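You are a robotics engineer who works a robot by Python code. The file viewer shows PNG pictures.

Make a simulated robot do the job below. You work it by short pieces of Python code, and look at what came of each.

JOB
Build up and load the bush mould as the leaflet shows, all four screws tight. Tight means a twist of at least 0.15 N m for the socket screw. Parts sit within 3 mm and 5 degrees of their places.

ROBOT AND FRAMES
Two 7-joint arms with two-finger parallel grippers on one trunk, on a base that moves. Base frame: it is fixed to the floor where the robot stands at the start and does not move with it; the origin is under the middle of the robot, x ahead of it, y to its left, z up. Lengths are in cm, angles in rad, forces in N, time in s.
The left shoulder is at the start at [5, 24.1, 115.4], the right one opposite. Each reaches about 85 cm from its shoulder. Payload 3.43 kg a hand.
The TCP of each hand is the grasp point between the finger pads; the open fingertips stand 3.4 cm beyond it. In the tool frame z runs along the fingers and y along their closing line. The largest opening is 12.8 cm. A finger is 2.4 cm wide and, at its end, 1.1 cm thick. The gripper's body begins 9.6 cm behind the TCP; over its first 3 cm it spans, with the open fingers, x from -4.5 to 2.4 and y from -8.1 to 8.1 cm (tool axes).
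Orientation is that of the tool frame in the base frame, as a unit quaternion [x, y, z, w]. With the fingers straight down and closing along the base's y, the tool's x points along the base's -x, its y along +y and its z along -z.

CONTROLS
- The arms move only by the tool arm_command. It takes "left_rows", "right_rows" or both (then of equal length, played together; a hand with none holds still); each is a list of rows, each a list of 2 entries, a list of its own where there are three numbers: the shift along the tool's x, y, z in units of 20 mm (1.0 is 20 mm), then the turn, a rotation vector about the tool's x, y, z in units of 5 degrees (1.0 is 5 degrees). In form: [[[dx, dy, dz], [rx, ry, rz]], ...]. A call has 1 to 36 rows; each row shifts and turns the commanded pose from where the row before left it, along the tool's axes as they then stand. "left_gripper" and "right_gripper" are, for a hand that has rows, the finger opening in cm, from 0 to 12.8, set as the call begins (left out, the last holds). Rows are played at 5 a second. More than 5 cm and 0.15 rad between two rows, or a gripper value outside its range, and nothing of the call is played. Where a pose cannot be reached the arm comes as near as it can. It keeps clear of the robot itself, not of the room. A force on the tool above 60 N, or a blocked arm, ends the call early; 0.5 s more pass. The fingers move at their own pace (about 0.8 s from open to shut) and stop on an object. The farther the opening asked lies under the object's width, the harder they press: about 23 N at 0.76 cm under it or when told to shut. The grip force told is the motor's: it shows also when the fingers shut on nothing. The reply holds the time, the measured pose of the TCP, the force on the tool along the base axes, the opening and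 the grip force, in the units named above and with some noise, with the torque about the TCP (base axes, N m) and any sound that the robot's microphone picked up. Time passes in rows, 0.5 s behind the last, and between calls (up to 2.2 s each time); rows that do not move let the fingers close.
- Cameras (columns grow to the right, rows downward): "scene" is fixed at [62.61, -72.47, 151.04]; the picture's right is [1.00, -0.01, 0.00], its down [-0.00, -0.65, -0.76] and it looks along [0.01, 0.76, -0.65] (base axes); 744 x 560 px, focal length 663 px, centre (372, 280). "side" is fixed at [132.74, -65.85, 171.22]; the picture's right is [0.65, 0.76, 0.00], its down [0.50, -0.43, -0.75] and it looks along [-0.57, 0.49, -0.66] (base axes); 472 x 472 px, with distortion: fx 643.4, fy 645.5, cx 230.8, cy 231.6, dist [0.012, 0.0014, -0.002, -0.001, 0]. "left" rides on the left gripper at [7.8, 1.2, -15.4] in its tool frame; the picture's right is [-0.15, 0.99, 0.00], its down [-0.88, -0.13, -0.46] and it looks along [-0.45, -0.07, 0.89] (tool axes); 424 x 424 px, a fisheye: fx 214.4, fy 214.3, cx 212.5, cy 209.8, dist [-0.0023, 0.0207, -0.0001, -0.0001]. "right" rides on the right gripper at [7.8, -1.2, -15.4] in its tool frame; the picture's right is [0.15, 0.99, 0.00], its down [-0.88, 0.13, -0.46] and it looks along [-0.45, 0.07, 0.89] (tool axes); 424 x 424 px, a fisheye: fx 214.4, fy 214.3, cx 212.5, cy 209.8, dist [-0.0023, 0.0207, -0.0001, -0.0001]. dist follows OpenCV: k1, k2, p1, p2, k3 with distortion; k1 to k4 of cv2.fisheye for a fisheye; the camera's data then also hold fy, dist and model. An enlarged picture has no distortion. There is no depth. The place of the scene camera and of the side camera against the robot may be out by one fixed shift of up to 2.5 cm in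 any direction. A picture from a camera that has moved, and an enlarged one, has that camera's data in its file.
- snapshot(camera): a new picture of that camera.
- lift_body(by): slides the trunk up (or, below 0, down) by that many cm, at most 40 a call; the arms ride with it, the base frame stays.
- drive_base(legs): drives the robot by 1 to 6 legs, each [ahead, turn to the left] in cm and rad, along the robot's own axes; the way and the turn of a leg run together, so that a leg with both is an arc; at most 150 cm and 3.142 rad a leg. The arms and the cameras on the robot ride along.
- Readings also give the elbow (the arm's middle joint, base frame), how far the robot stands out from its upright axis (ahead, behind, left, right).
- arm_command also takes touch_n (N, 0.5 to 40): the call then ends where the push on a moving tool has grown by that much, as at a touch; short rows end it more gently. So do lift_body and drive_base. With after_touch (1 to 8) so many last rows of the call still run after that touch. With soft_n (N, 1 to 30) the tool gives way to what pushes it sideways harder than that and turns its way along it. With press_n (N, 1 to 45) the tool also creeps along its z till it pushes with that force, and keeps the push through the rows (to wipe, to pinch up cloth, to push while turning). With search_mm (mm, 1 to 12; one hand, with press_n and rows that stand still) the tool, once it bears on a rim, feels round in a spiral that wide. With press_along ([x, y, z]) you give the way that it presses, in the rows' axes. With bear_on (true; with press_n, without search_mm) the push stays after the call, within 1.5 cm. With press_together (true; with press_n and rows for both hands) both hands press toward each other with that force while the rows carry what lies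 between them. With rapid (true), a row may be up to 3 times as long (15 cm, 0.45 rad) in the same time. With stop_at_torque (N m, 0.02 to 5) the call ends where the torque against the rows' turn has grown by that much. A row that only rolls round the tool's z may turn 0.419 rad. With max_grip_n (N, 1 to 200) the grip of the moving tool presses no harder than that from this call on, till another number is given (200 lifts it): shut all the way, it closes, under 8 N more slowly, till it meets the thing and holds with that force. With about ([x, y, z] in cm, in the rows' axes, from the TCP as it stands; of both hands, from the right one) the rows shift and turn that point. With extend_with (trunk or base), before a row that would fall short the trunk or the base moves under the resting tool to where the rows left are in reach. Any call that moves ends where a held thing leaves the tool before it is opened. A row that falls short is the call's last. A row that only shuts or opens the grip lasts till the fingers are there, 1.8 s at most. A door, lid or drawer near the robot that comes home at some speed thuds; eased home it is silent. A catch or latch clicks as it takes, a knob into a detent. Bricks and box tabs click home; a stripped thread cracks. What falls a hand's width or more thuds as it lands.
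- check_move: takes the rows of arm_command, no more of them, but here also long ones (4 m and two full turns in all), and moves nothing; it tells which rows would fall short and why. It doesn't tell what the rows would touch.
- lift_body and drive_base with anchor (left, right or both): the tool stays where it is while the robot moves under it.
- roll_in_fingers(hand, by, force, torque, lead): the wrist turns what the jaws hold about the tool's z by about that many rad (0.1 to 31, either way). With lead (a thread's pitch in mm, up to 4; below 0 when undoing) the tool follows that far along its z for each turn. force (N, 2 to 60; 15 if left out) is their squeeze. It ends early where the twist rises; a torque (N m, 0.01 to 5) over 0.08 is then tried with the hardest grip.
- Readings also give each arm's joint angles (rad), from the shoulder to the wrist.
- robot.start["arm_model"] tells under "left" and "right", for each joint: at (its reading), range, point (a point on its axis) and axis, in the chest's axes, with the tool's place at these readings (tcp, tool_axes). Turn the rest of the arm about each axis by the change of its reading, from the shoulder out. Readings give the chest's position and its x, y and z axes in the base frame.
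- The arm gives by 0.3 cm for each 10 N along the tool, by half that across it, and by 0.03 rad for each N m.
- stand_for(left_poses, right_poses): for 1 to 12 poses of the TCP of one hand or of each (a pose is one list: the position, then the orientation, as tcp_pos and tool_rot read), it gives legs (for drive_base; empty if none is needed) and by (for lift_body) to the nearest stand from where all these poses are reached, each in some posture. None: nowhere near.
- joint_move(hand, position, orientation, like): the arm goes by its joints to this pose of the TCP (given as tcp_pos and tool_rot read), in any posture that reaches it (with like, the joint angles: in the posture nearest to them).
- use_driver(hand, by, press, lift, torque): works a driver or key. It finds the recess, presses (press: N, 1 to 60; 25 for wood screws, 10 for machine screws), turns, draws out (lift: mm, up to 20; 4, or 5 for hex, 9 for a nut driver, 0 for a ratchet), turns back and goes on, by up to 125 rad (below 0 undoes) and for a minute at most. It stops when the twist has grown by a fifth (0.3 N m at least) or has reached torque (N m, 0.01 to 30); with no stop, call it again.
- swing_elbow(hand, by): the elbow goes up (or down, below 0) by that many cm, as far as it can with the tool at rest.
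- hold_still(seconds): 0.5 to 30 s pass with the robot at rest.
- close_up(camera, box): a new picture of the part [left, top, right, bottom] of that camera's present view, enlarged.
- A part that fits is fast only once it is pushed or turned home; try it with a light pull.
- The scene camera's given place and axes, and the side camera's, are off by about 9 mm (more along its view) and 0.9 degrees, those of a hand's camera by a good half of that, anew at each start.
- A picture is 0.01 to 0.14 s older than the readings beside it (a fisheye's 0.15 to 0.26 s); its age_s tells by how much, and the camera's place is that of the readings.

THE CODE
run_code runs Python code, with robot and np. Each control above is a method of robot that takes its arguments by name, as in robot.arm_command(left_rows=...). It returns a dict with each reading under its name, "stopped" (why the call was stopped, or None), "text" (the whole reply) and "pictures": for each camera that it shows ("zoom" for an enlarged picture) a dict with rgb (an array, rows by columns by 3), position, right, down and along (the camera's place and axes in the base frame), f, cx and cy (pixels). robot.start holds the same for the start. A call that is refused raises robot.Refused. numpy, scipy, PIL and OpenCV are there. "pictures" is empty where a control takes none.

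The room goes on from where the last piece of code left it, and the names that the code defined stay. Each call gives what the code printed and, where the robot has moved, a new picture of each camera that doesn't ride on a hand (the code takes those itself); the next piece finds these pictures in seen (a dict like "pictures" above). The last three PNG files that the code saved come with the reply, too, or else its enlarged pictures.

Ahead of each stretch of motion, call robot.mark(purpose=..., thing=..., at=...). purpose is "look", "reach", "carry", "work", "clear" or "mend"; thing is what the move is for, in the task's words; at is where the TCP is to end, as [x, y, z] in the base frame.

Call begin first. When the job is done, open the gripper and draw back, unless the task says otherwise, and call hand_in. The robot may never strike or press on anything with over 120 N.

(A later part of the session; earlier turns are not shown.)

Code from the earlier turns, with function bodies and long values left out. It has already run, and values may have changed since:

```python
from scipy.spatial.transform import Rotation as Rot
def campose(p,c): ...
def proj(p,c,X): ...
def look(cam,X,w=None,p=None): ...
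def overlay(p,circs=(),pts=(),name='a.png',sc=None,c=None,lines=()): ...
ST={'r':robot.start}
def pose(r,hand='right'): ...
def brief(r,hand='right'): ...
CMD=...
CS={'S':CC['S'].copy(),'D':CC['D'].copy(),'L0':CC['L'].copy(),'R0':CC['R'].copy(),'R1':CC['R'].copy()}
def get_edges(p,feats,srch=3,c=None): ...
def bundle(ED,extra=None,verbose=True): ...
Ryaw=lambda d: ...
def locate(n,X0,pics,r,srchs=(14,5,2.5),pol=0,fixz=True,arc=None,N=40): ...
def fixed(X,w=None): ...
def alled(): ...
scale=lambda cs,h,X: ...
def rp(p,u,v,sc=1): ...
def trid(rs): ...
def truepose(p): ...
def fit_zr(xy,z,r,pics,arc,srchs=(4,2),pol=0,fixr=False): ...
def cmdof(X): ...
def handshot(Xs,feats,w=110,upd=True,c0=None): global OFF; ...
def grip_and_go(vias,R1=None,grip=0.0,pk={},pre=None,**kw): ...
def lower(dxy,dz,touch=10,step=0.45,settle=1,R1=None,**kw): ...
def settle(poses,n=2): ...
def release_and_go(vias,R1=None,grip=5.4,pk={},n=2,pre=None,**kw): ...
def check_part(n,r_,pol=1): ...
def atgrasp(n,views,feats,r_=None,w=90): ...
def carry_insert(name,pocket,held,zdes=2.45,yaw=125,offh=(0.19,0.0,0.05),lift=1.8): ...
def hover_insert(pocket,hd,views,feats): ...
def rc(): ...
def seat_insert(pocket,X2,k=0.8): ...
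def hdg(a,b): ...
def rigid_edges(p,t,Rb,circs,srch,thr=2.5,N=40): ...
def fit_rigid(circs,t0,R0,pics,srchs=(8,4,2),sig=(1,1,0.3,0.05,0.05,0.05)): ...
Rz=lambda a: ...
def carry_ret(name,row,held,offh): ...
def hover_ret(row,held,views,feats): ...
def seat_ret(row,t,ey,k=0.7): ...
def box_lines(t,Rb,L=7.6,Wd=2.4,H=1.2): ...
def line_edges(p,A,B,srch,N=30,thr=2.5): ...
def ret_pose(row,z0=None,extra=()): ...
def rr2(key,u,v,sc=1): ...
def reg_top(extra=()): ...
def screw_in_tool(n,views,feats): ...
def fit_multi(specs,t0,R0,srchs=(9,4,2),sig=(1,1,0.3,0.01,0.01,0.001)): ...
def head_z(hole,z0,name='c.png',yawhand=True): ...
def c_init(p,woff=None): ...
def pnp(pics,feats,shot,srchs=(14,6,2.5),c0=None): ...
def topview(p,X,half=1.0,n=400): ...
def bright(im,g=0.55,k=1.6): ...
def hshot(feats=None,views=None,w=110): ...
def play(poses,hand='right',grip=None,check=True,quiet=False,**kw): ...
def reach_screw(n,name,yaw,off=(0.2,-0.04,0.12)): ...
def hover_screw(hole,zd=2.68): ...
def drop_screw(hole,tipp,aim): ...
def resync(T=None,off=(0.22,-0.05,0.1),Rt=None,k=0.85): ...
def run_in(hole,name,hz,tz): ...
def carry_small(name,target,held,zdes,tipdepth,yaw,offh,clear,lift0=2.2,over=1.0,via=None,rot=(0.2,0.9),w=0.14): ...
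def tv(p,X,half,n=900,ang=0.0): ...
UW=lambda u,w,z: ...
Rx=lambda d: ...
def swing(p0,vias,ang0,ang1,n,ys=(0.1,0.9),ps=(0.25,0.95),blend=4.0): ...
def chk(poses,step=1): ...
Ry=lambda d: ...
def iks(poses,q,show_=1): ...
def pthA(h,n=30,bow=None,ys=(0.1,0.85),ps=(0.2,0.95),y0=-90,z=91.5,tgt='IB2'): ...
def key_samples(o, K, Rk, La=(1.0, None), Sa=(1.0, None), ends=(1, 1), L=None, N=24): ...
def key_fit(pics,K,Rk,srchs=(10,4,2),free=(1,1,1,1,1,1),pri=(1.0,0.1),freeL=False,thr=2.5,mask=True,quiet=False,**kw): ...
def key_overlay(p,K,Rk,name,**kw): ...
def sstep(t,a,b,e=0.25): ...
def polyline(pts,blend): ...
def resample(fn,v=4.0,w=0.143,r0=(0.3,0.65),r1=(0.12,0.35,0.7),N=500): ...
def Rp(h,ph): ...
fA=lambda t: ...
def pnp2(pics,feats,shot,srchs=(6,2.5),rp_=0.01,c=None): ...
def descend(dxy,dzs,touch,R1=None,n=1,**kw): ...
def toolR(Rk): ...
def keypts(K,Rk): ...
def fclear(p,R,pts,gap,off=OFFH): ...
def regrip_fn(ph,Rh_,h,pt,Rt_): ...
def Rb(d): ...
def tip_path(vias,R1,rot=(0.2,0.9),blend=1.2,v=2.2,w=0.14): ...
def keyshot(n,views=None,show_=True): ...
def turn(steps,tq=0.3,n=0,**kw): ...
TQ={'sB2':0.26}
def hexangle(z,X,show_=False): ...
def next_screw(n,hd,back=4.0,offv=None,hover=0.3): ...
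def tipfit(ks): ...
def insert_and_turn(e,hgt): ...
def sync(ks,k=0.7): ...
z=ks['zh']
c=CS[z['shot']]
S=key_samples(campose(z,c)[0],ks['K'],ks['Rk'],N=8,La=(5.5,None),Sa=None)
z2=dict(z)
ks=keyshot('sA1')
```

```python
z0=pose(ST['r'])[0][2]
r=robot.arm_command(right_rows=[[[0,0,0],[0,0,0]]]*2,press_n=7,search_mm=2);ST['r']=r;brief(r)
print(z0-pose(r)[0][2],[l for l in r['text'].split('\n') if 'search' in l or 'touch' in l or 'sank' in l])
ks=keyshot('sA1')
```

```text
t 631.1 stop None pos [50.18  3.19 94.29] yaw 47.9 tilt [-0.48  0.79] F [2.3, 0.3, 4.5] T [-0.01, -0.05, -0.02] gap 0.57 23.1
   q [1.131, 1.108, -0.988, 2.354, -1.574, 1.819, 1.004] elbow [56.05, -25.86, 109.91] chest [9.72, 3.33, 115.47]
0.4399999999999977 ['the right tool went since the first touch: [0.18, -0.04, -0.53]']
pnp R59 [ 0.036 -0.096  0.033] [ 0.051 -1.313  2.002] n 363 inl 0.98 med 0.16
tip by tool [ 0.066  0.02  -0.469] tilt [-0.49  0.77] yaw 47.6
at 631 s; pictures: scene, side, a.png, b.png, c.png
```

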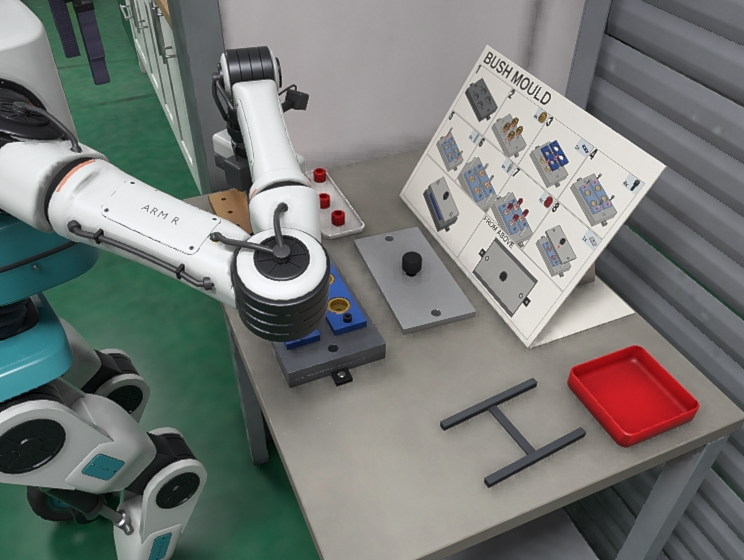

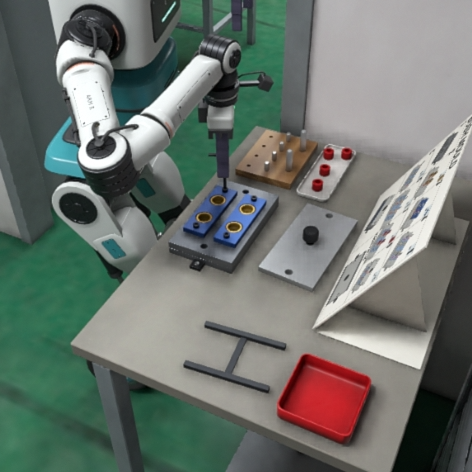

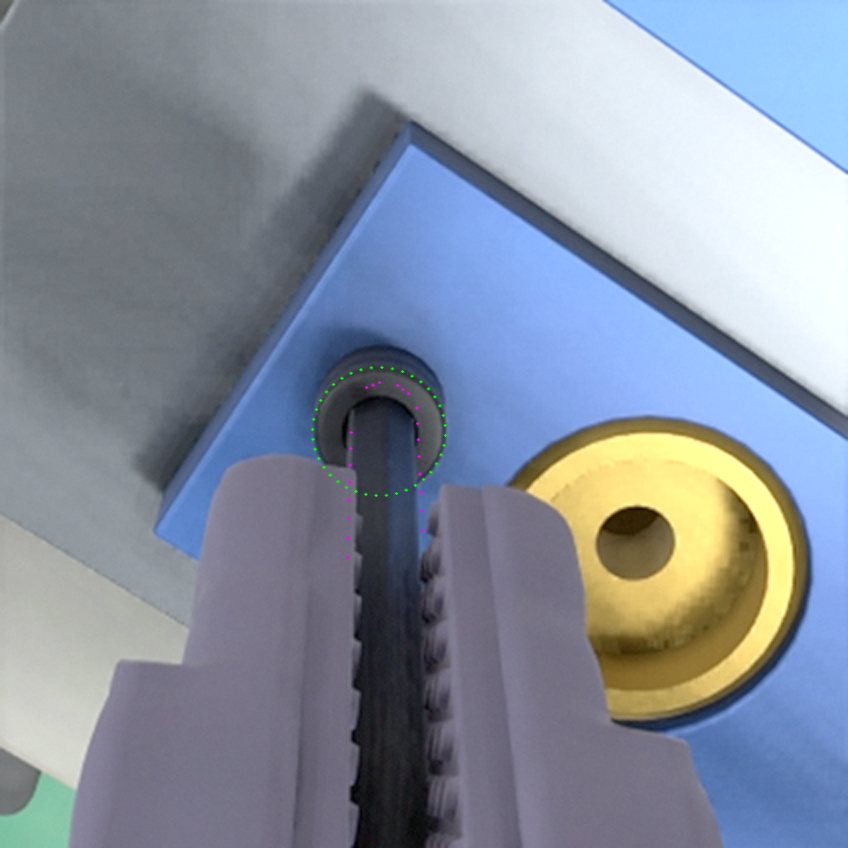

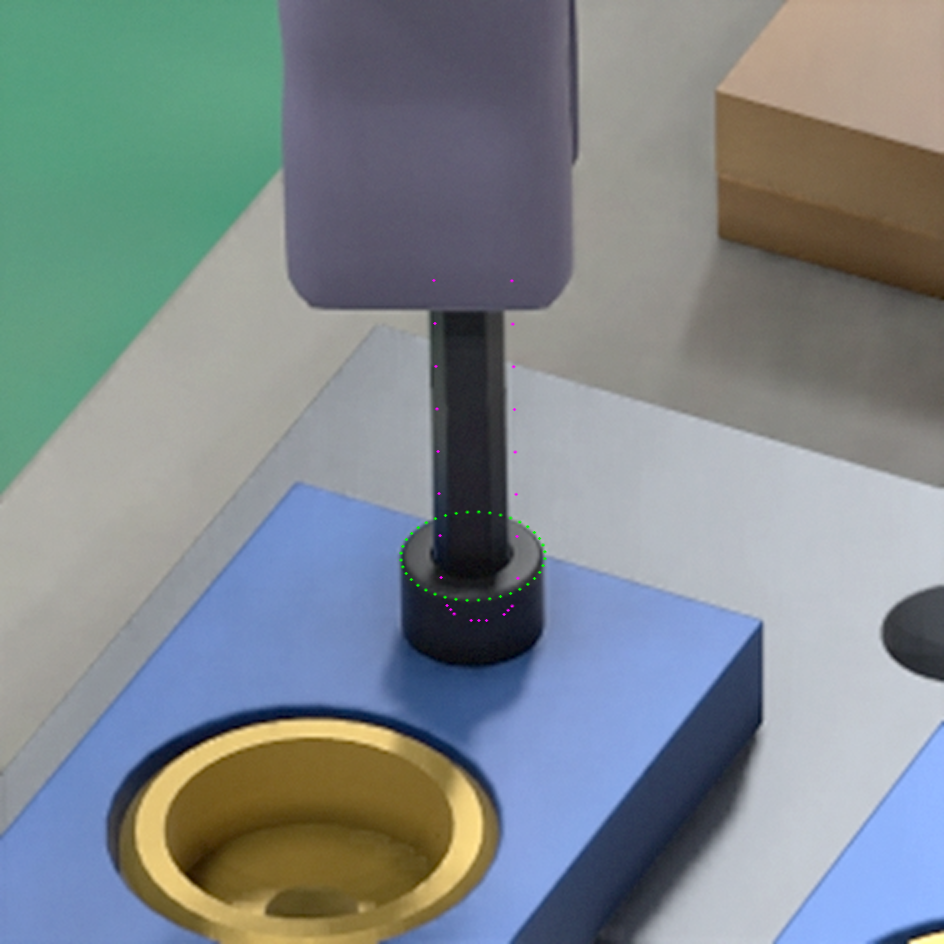

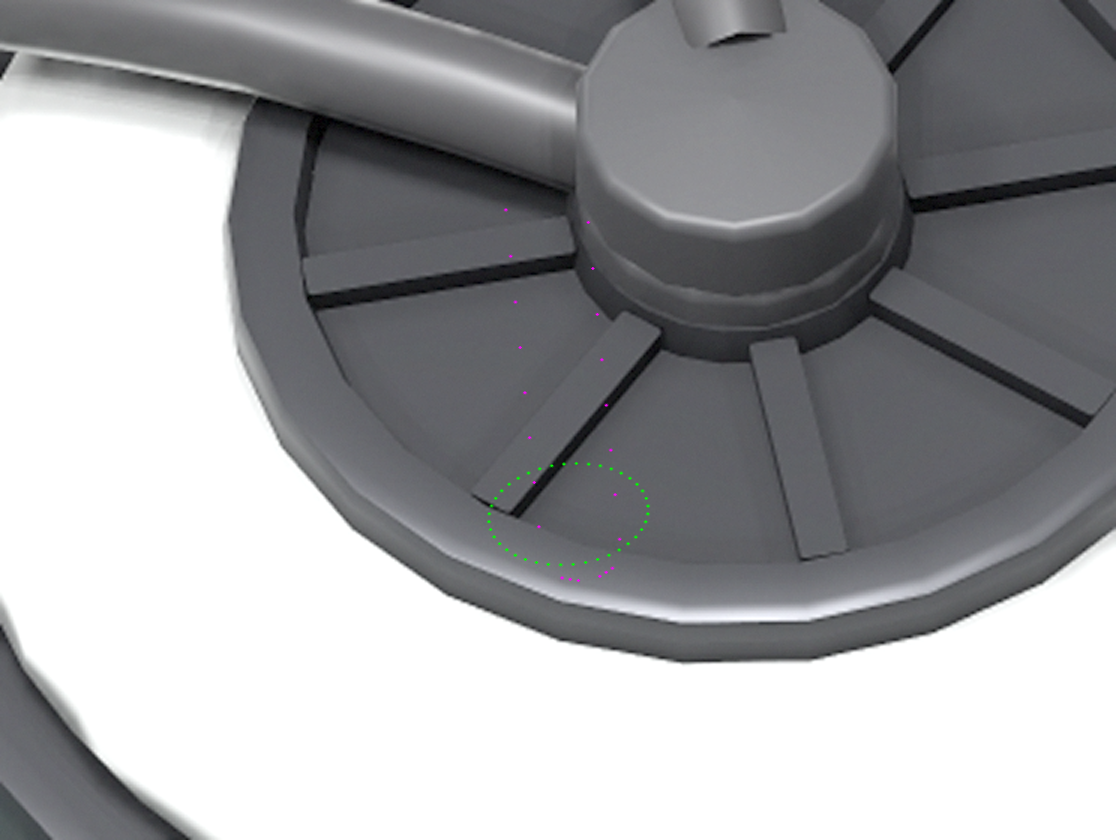

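```python
sync(ks,1.0);TIP=np.array([0.28,0.01,7.66])
r=turn([1.5]*6+[1.2]*28,0.33)
ks=keyshot('sA1')
```

```text
sync [50.124  3.108 94.183] [50.18  3.19 94.29]
t 638.2 stop None pos [50.12  3.46 94.15] yaw 5.84 tilt [0.3  0.93] F [-0.6, 0.9, 9.1] T [-0.16, 0.09, 0.17] gap 0.57 22.8
   q [1.122, 1.093, -0.979, 2.361, -1.588, 1.831, 1.752] elbow [56.29, -25.11, 109.91] chest [9.69, 3.33, 115.47]
turned [  0.   -0.  -42.6]
pnp R60 [-0.293 -0.166 -0.036] [-5.167 14.155 -9.228] n 382 inl 0.99 med 0.17
tip by tool [ 0.026  0.028 -0.498] tilt [0.02 0.22] yaw 6.7
at 638 s; pictures: scene, side, a.png, b.png, c.png
```

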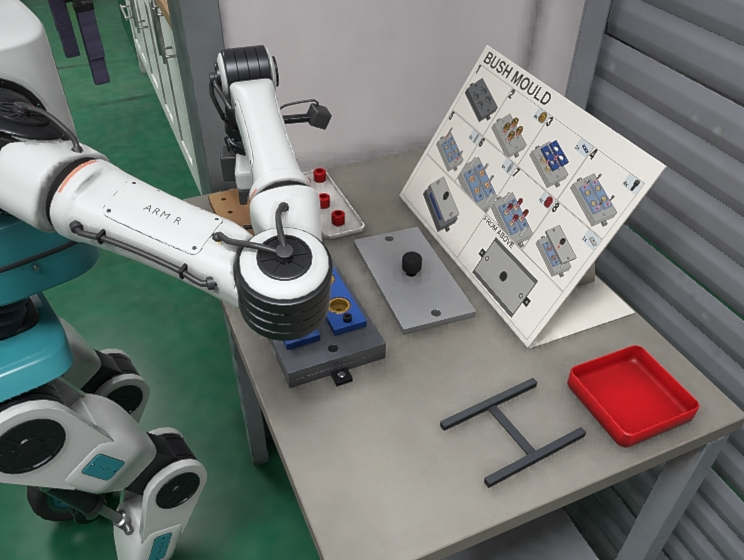

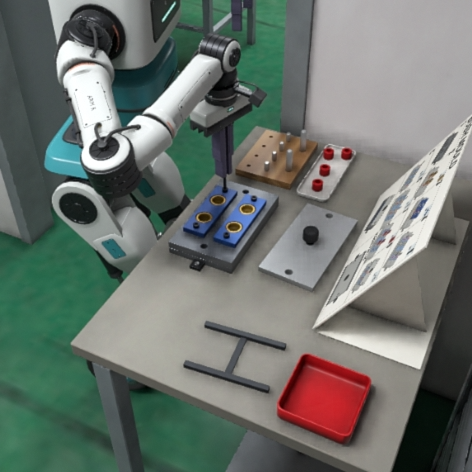

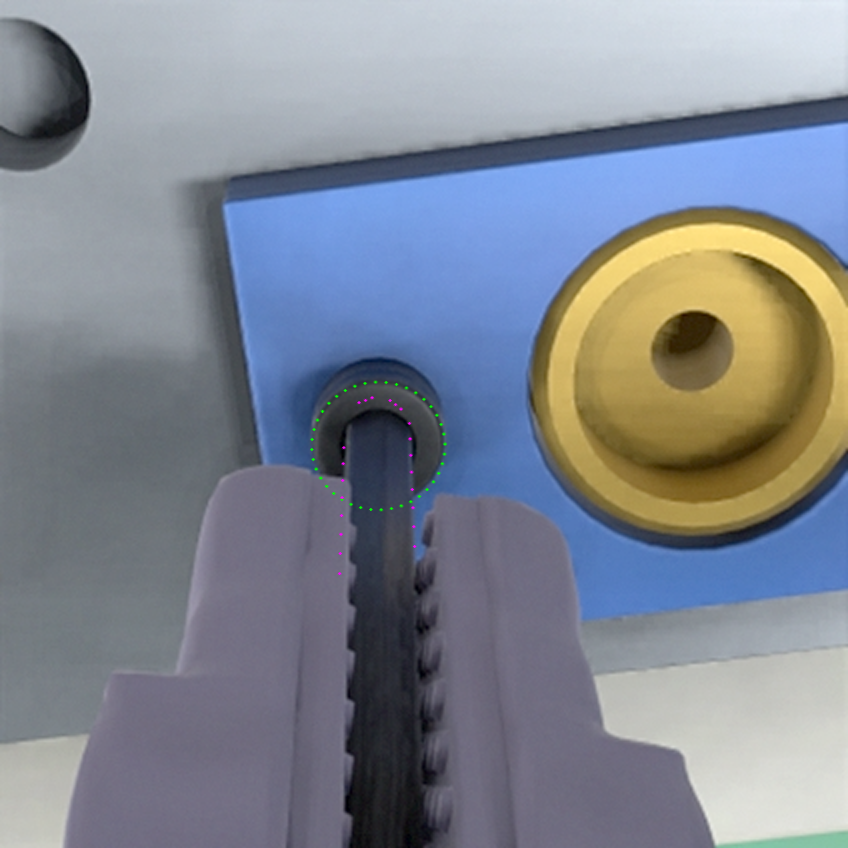

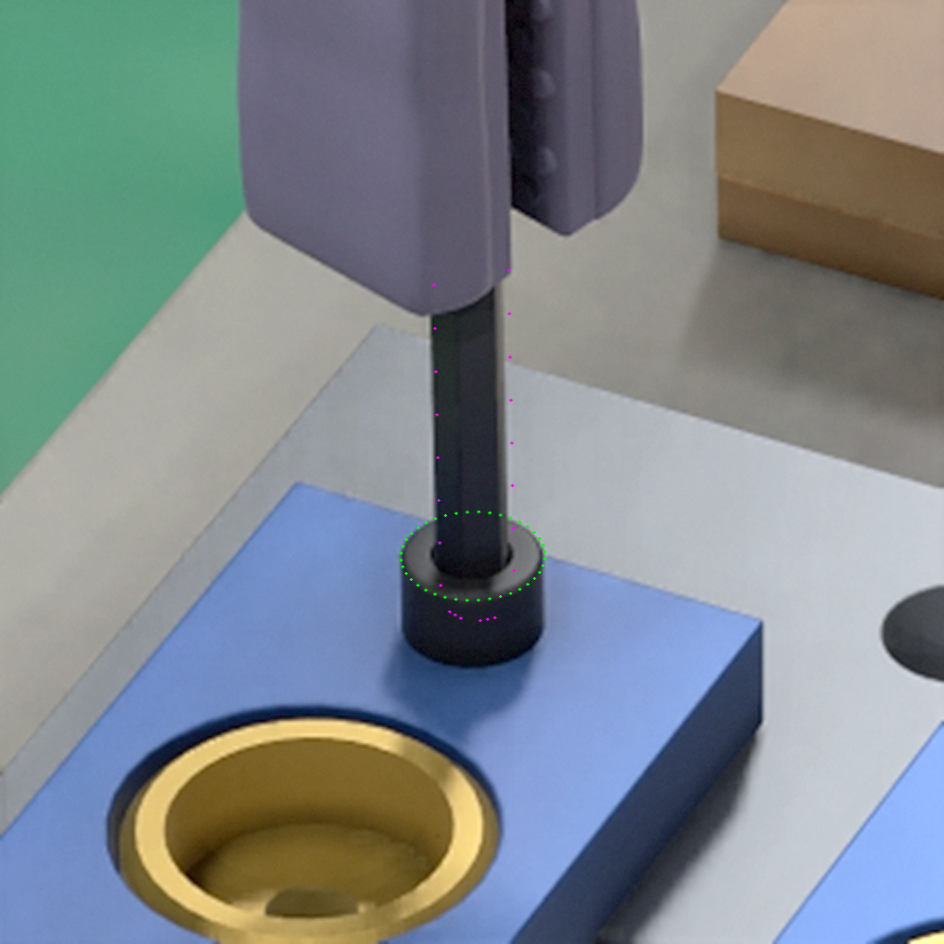

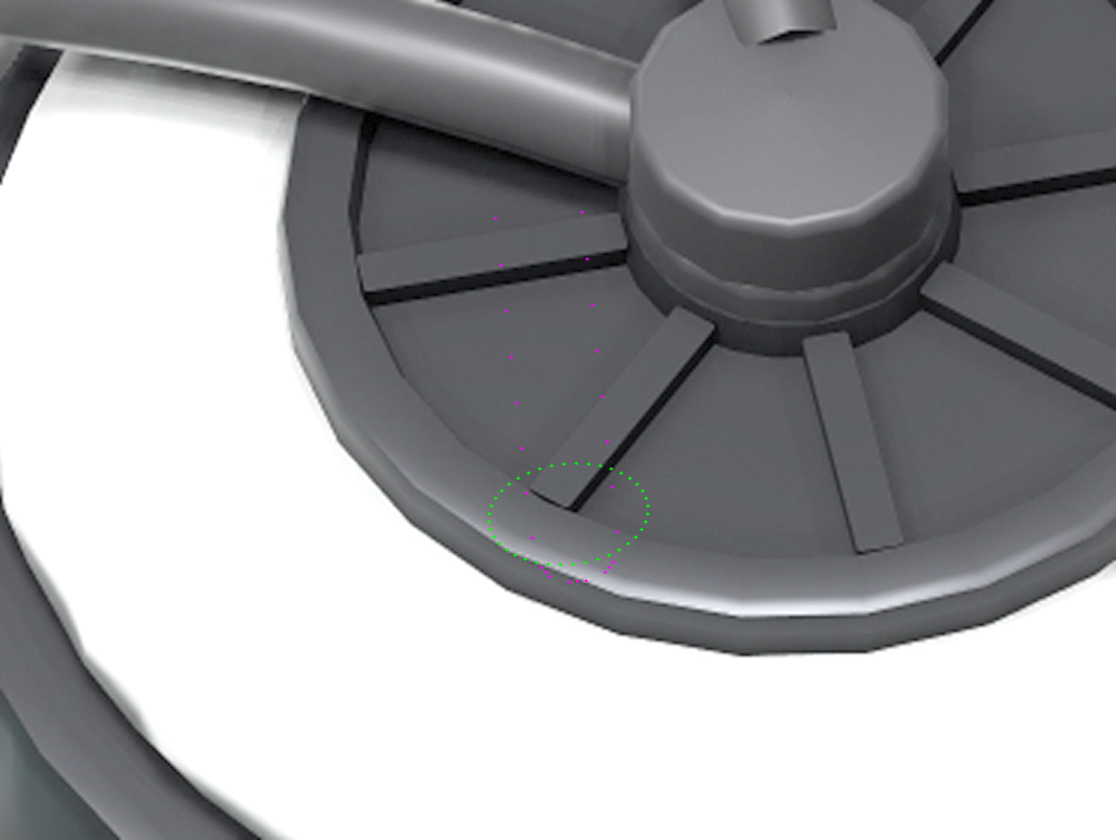

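```python
p0,R0=CMD['right'];t0=p0+R0@TIP+[-0.03,-0.06,0.16];ps=[]
for a in np.cumsum([1.2]*30):
    R_=Rz(-np.radians(a))@R0;ps.append((t0-R_@TIP,R_))
r=play(ps,stop_at_torque=0.18)
print('turned',np.degrees(Rot.from_matrix(CMD['right'][1]@R0.T).as_rotvec()).round(1))
ks=keyshot('sA1',show_=False)
```

```text
t 642.7 stop stopped in row 11 (right hand): the torque grew by the amount asked; the commanded pose is now the measured one pos [49.93  3.44 94.2 ] yaw -5.85 tilt [0.38 0.78] F [1.2, 1.4, 0.4] T [-0.02, 0.03, 0.24] gap 0.6 23.1
   q [1.121, 1.087, -0.976, 2.363, -1.592, 1.836, 1.963] elbow [56.33, -25.09, 109.54] chest [9.74, 3.32, 115.47]
turned [  0.  -0. -11.]
pnp R61 [-0.062 -0.125  0.017] [-5.867  0.997  0.756] n 364 inl 0.99 med 0.2
tip by tool [ 0.013  0.043 -0.49 ] tilt [-0.09  0.59] yaw -6.0
at 643 s; pictures: scene, side, 913_zoom.png, 914_zoom.png, 915_zoom.png
```

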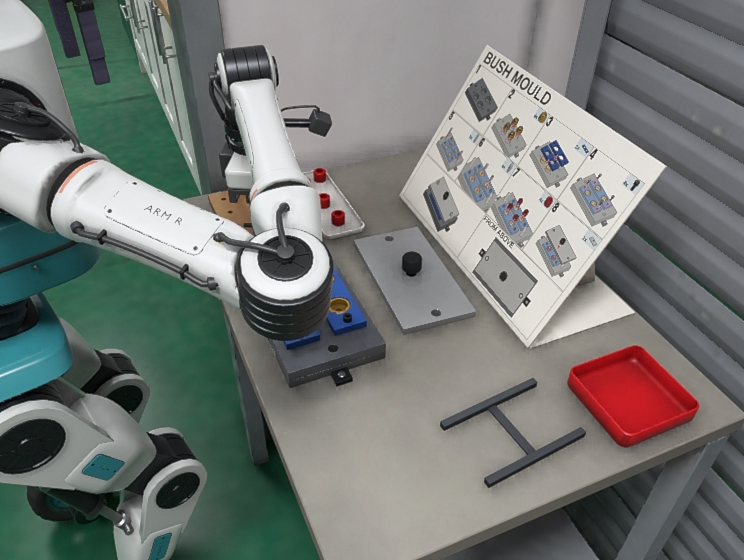

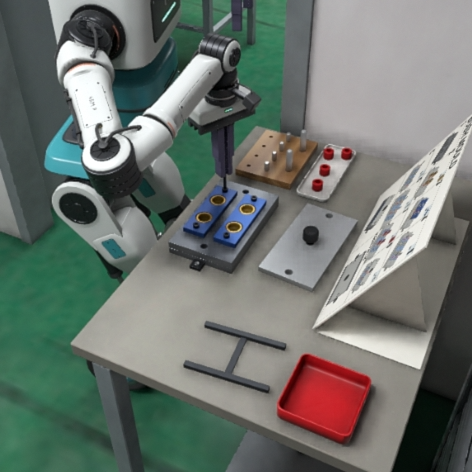

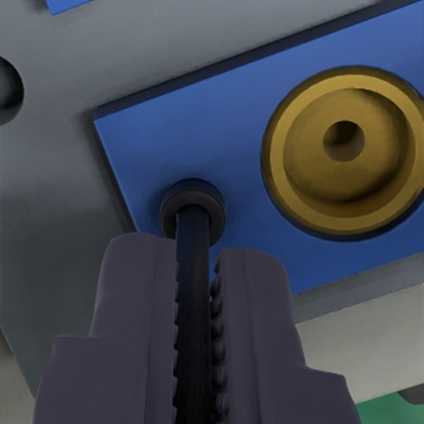

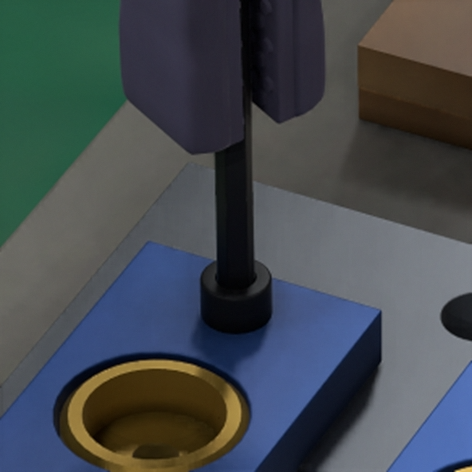

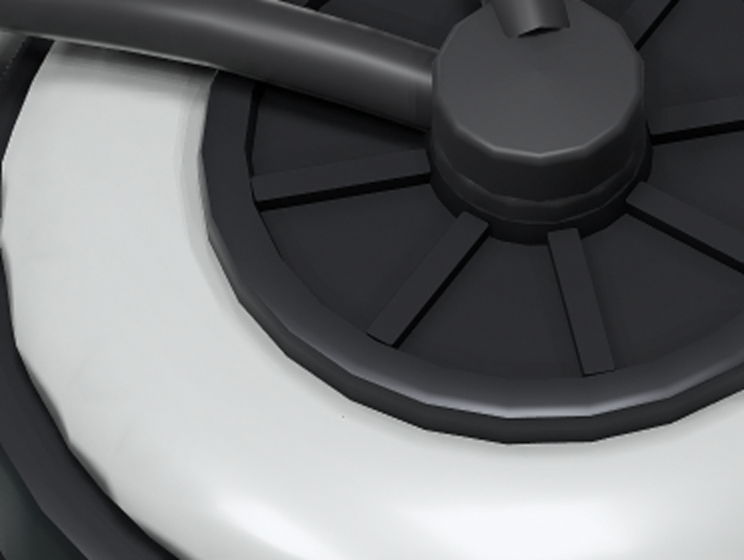

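```python
TQ['sA1']=0.24
sync(ks)
r=next_screw('sB1',43,hover=0.35)
ks=keyshot('sB1');e=tipfit(ks)
```

```text
sync [49.978  3.425 94.154] [49.93  3.44 94.2 ]
t 645.6 stop None pos [56.04  5.84 94.96] yaw 42.67 tilt [0.34 0.38] F [0.7, 0.3, 0.5] T [0.0, -0.02, 0.01] gap 0.57 22.8
   q [1.295, 1.054, -1.126, 2.112, -1.588, 1.806, 0.934] elbow [57.04, -23.4, 111.55] chest [9.78, 3.21, 115.14]
10 [-0.238 -0.037 -0.033]
pnp R62 [ 0.1   -0.149  0.042] [-2.035 -0.071 -0.277] n 287 inl 1.0 med 0.22
tip by tool [-0.04  -0.099  0.344] tilt [0.25 0.32] yaw 42.6
keyfit d [-0.016 -0.    -0.   ] rot [-0.  0. -0.] dL [0. 0.] [(28, 0.82, 0.28), (48, 1.0, 0.45)]
tip err [-0.056 -0.099  0.344]
at 646 s; pictures: scene, side, a.png, b.png, c.png
```

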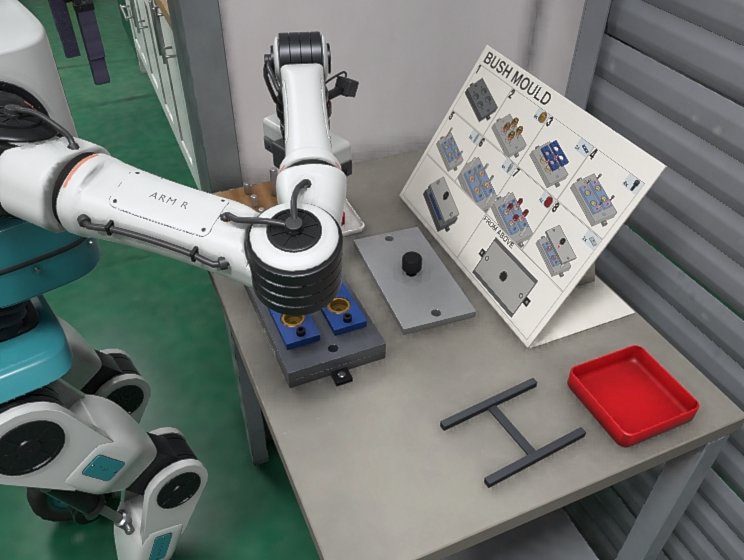

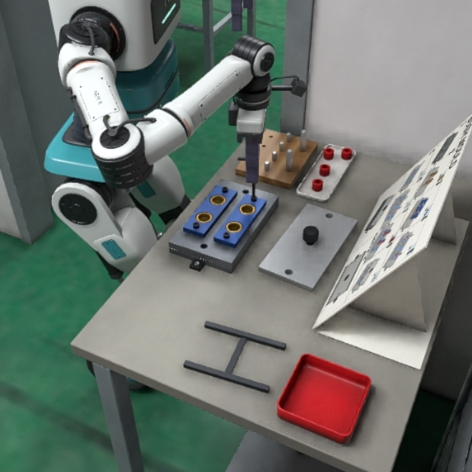

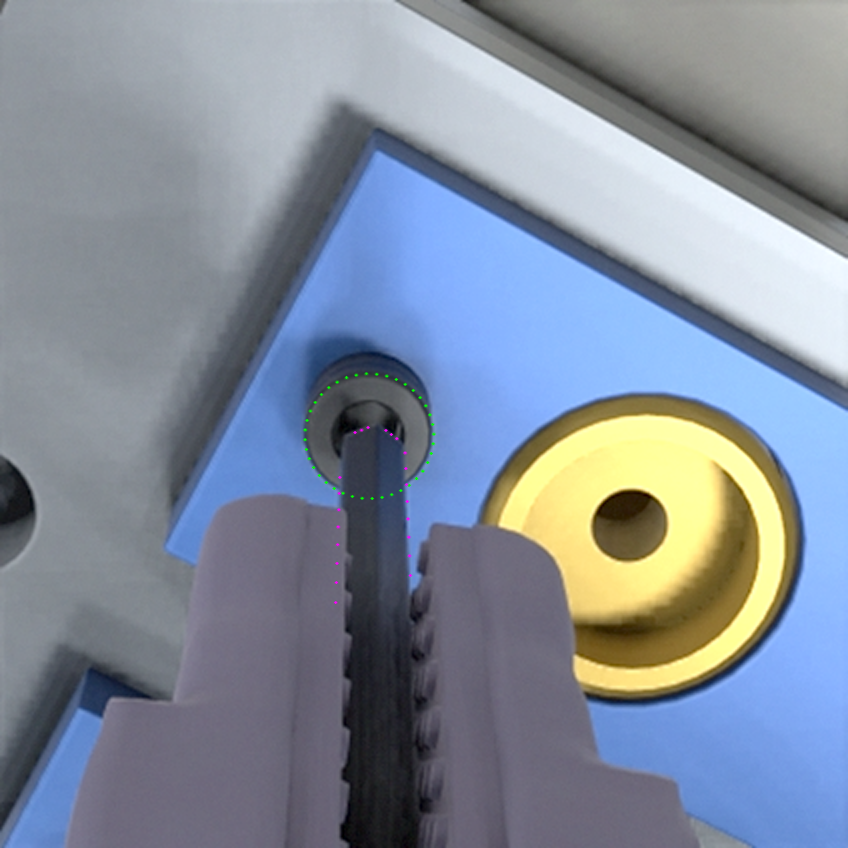

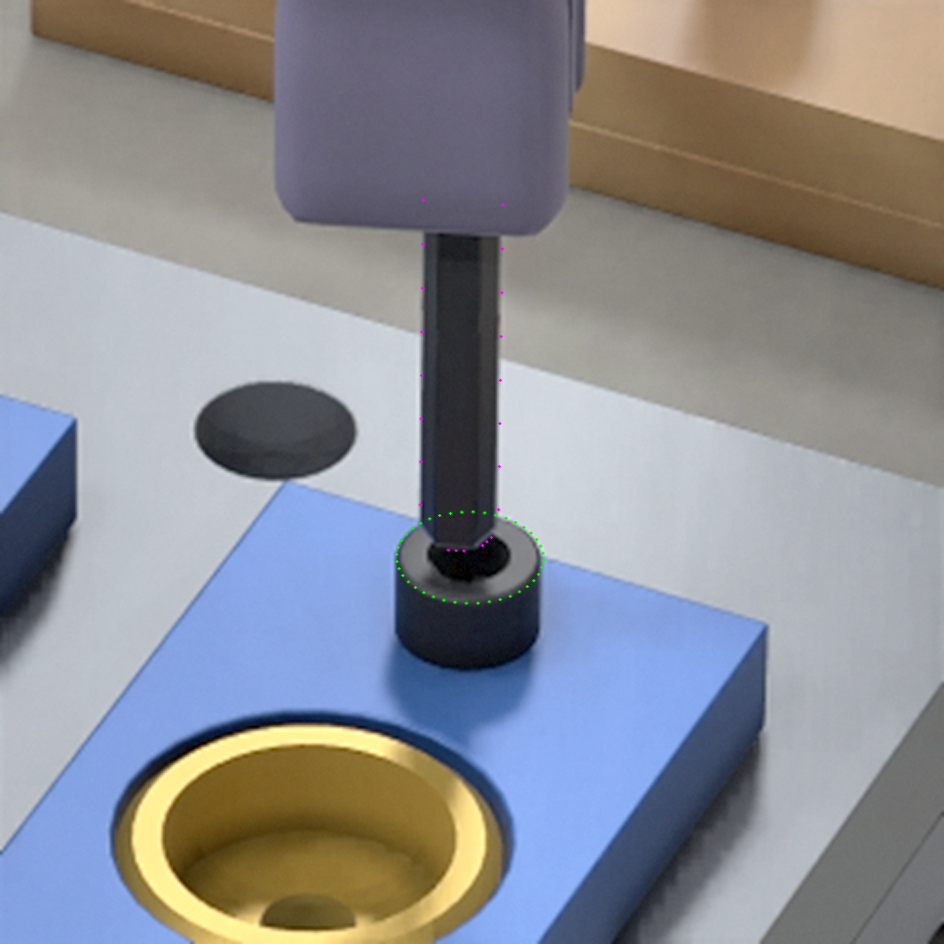

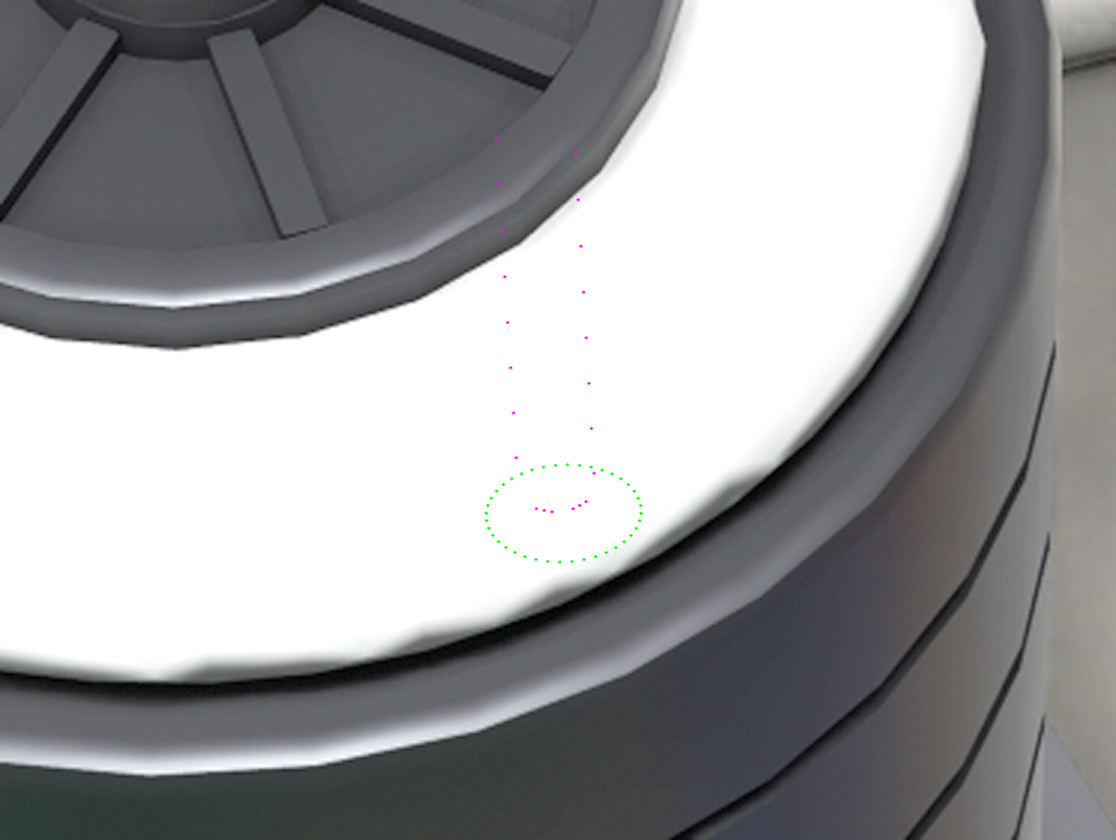

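```python
robot.mark(purpose='work',thing='socket screw',at=list(map(float,CMD['right'][0]-[e[0],e[1],0.8])))
r=descend(-0.9*e[:2],[0.08,0.1],5.0,n=1)
ks=keyshot('sB1');e=tipfit(ks)
if np.linalg.norm(e[:2])<0.06:
    r=insert_and_turn(e*0.6,e[2]);ks=keyshot('sB1')
```

```text
t 646.4 stop None pos [56.24  5.92 94.85] yaw 42.67 tilt [0.34 0.38] F [-1.0, -1.0, -0.3] T [-0.01, 0.02, 0.0] gap 0.57 23.2
   q [1.293, 1.049, -1.129, 2.11, -1.593, 1.805, 0.935] elbow [57.17, -23.48, 111.35] chest [9.78, 3.21, 115.14]
pnp R63 [ 0.1   -0.209 -0.076] [-3.56   0.139 -1.688] n 287 inl 1.0 med 0.2
tip by tool [-0.021  0.026  0.203] tilt [0.13 0.3 ] yaw 42.5
keyfit d [-0.007  0.011  0.   ] rot [ 0.  0. -0.] dL [0. 0.] [(27, 0.85, 0.19), (48, 1.0, 0.45), (1, 1.0, 0.18)]
tip err [-0.028  0.036  0.203]
t 648.2 stop None pos [56.33  5.95 94.1 ] yaw 42.67 tilt [0.34 0.38] F [0.5, -0.8, 0.2] T [-0.07, 0.0, 0.01] gap 0.57 22.7
   q [1.279, 1.051, -1.136, 2.11, -1.609, 1.792, 0.932] elbow [56.97, -23.43, 110.9] chest [9.78, 3.2, 115.14]
depth 0.55
t 653.0 stop stopped in row 12 (right hand): the torque grew by the amount asked; the commanded pose is now the measured one pos [56.23  5.99 94.15] yaw 27.07 tilt [0.12 0.5 ] F [-0.4, -0.9, 0.7] T [0.03, 0.06, 0.29] gap 0.59 23.5
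   q [1.271, 1.051, -1.126, 2.108, -1.607, 1.792, 1.203] elbow [57.1, -23.23, 111.05] chest [9.78, 3.21, 115.14]
turned [  0.   -0.  -15.9]
pnp R64 [ 0.033 -0.208 -0.003] [-4.693  0.09  -1.545] n 327 inl 1.0 med 0.19
tip by tool [-0.026  0.022 -0.518] tilt [-0.24  0.44] yaw 26.9
at 653 s; pictures: scene, side, a.png, b.png, c.png
```

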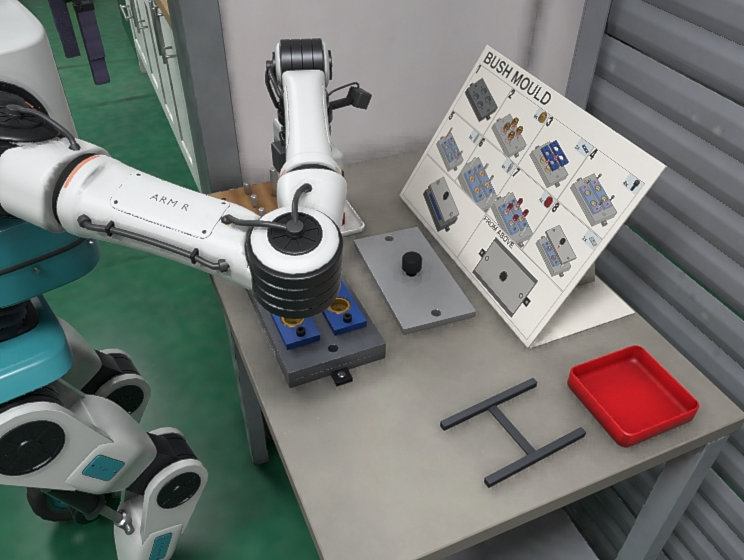

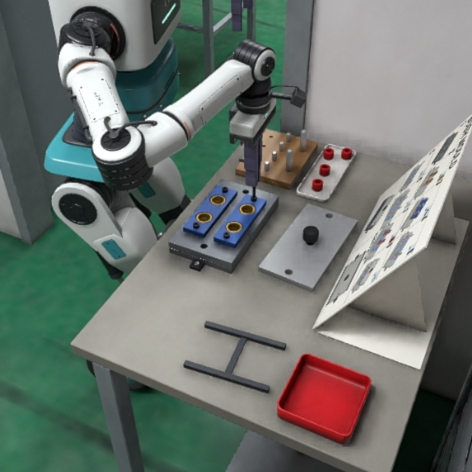

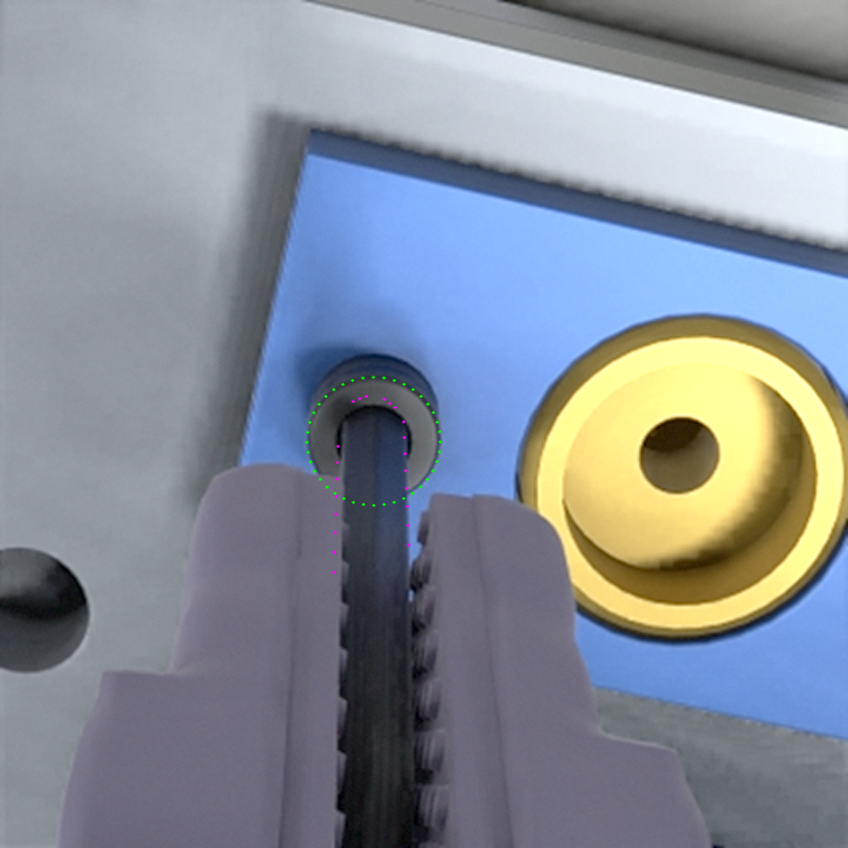

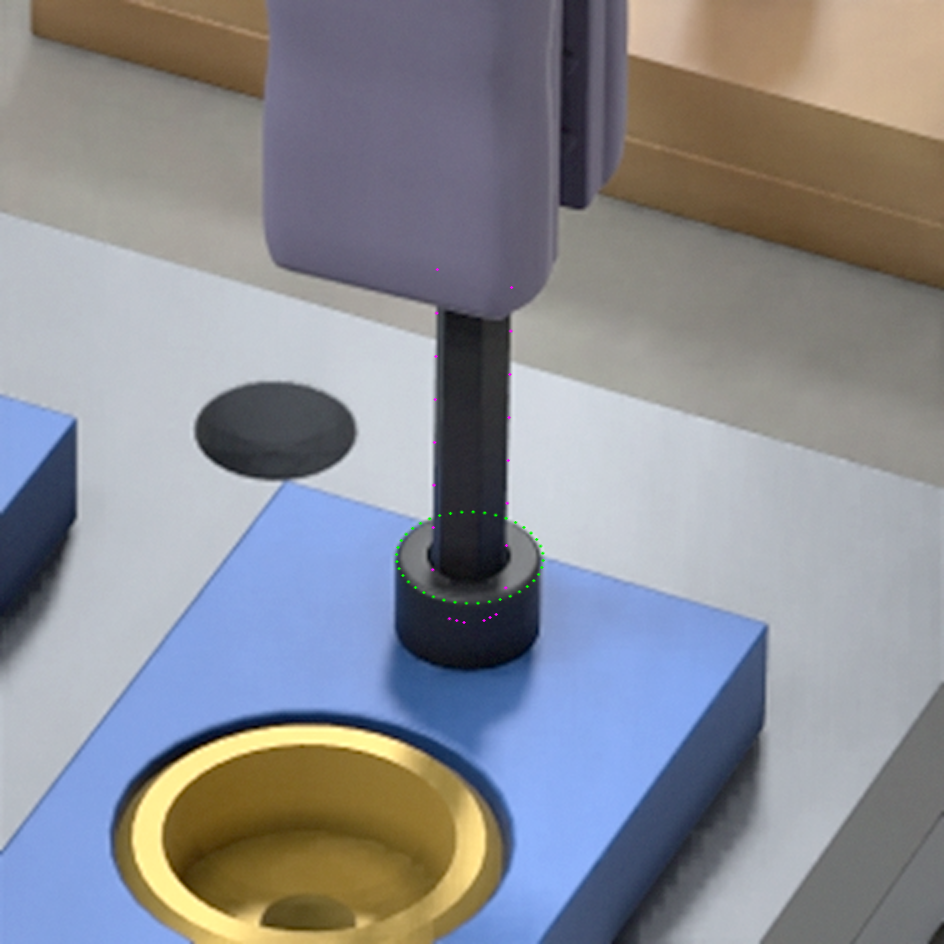

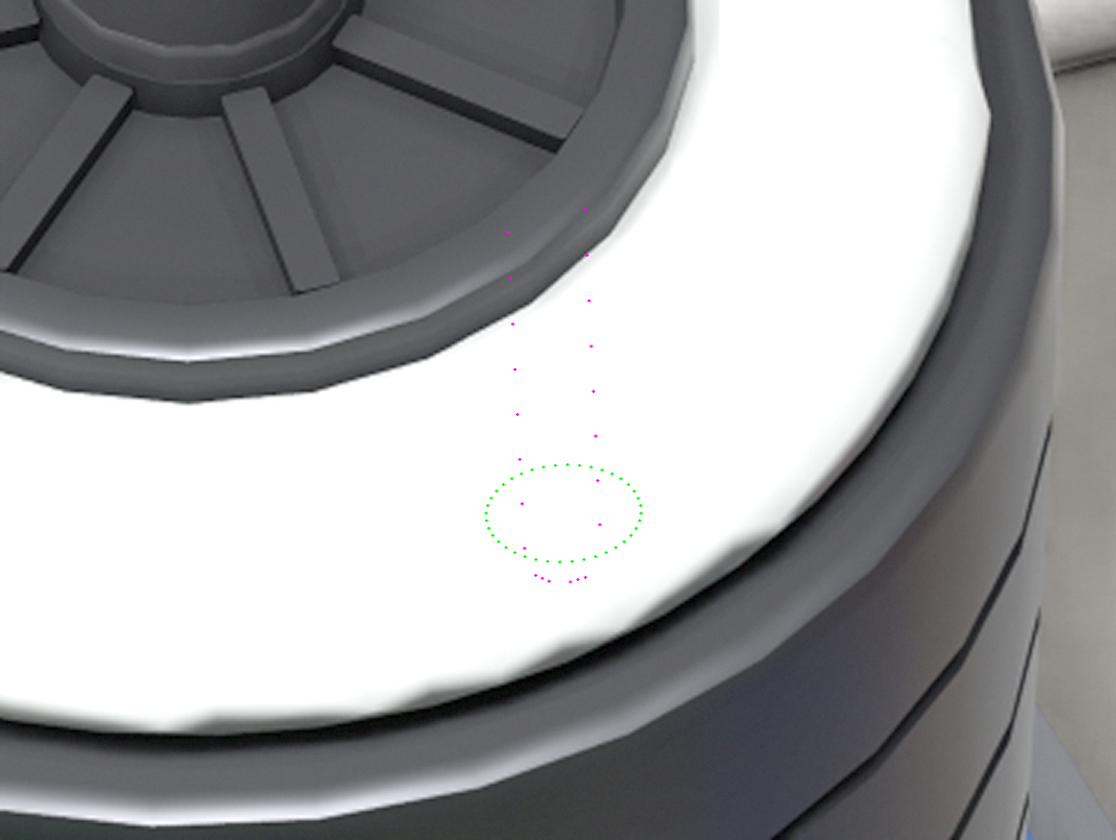

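```python
TQ['sB1']=0.29
sync(ks,1.0)
p0,R0=CMD['right'];t0=p0+R0@TIP;R1=Rz(np.radians(4.5))@R0
robot.mark(purpose='work',thing='hex key',at=list(map(float,p0)))
r=play([(t0-R1@TIP,R1)])
robot.mark(purpose='reach',thing='hex key',at=[58.2,3.3,93.3])
r=play([CMD['right']]*2,grip=3.0)
ks=keyshot('sB1',show_=False)
K,Rk=ks['K'],ks['Rk']
zh=look('right',K+Rk[:,0]*3.5+Rk[:,1]*0.5,w=90,p=ks['p']);zh['shot']=ks['sh']
zs=look('side',K+Rk[:,0]*4.5,w=79);zs['shot']='D'
key_overlay(zh,K,Rk,'a.png');key_overlay(zs,K,Rk,'b.png')
```

```text
sync [56.241  5.906 94.125] [56.23  5.99 94.15]
t 653.8 stop None pos [56.24  5.95 94.15] yaw 31.32 tilt [0.1 0.5] F [-0.3, -0.2, -0.6] T [0.0, -0.02, -0.01] gap 0.55 22.8
   q [1.271, 1.051, -1.126, 2.108, -1.607, 1.794, 1.126] elbow [57.1, -23.23, 111.05] chest [9.78, 3.21, 115.14]
t 654.7 stop None pos [56.24  5.96 94.15] yaw 31.8 tilt [-0.02  0.47] F [-0.1, -0.4, -0.6] T [0.0, 0.01, 0.0] gap 2.95 0.0
   q [1.271, 1.051, -1.126, 2.108, -1.607, 1.794, 1.117] elbow [57.1, -23.23, 111.05] chest [9.78, 3.21, 115.14]
pnp R65 [-0.027 -0.124  0.063] [-5.53   0.809 -0.793] n 289 inl 0.98 med 0.16
tip by tool [-0.025 -0.013 -0.559] tilt [-0.11  0.21] yaw 31.7
at 656 s; pictures: scene, side, a.png, b.png
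```

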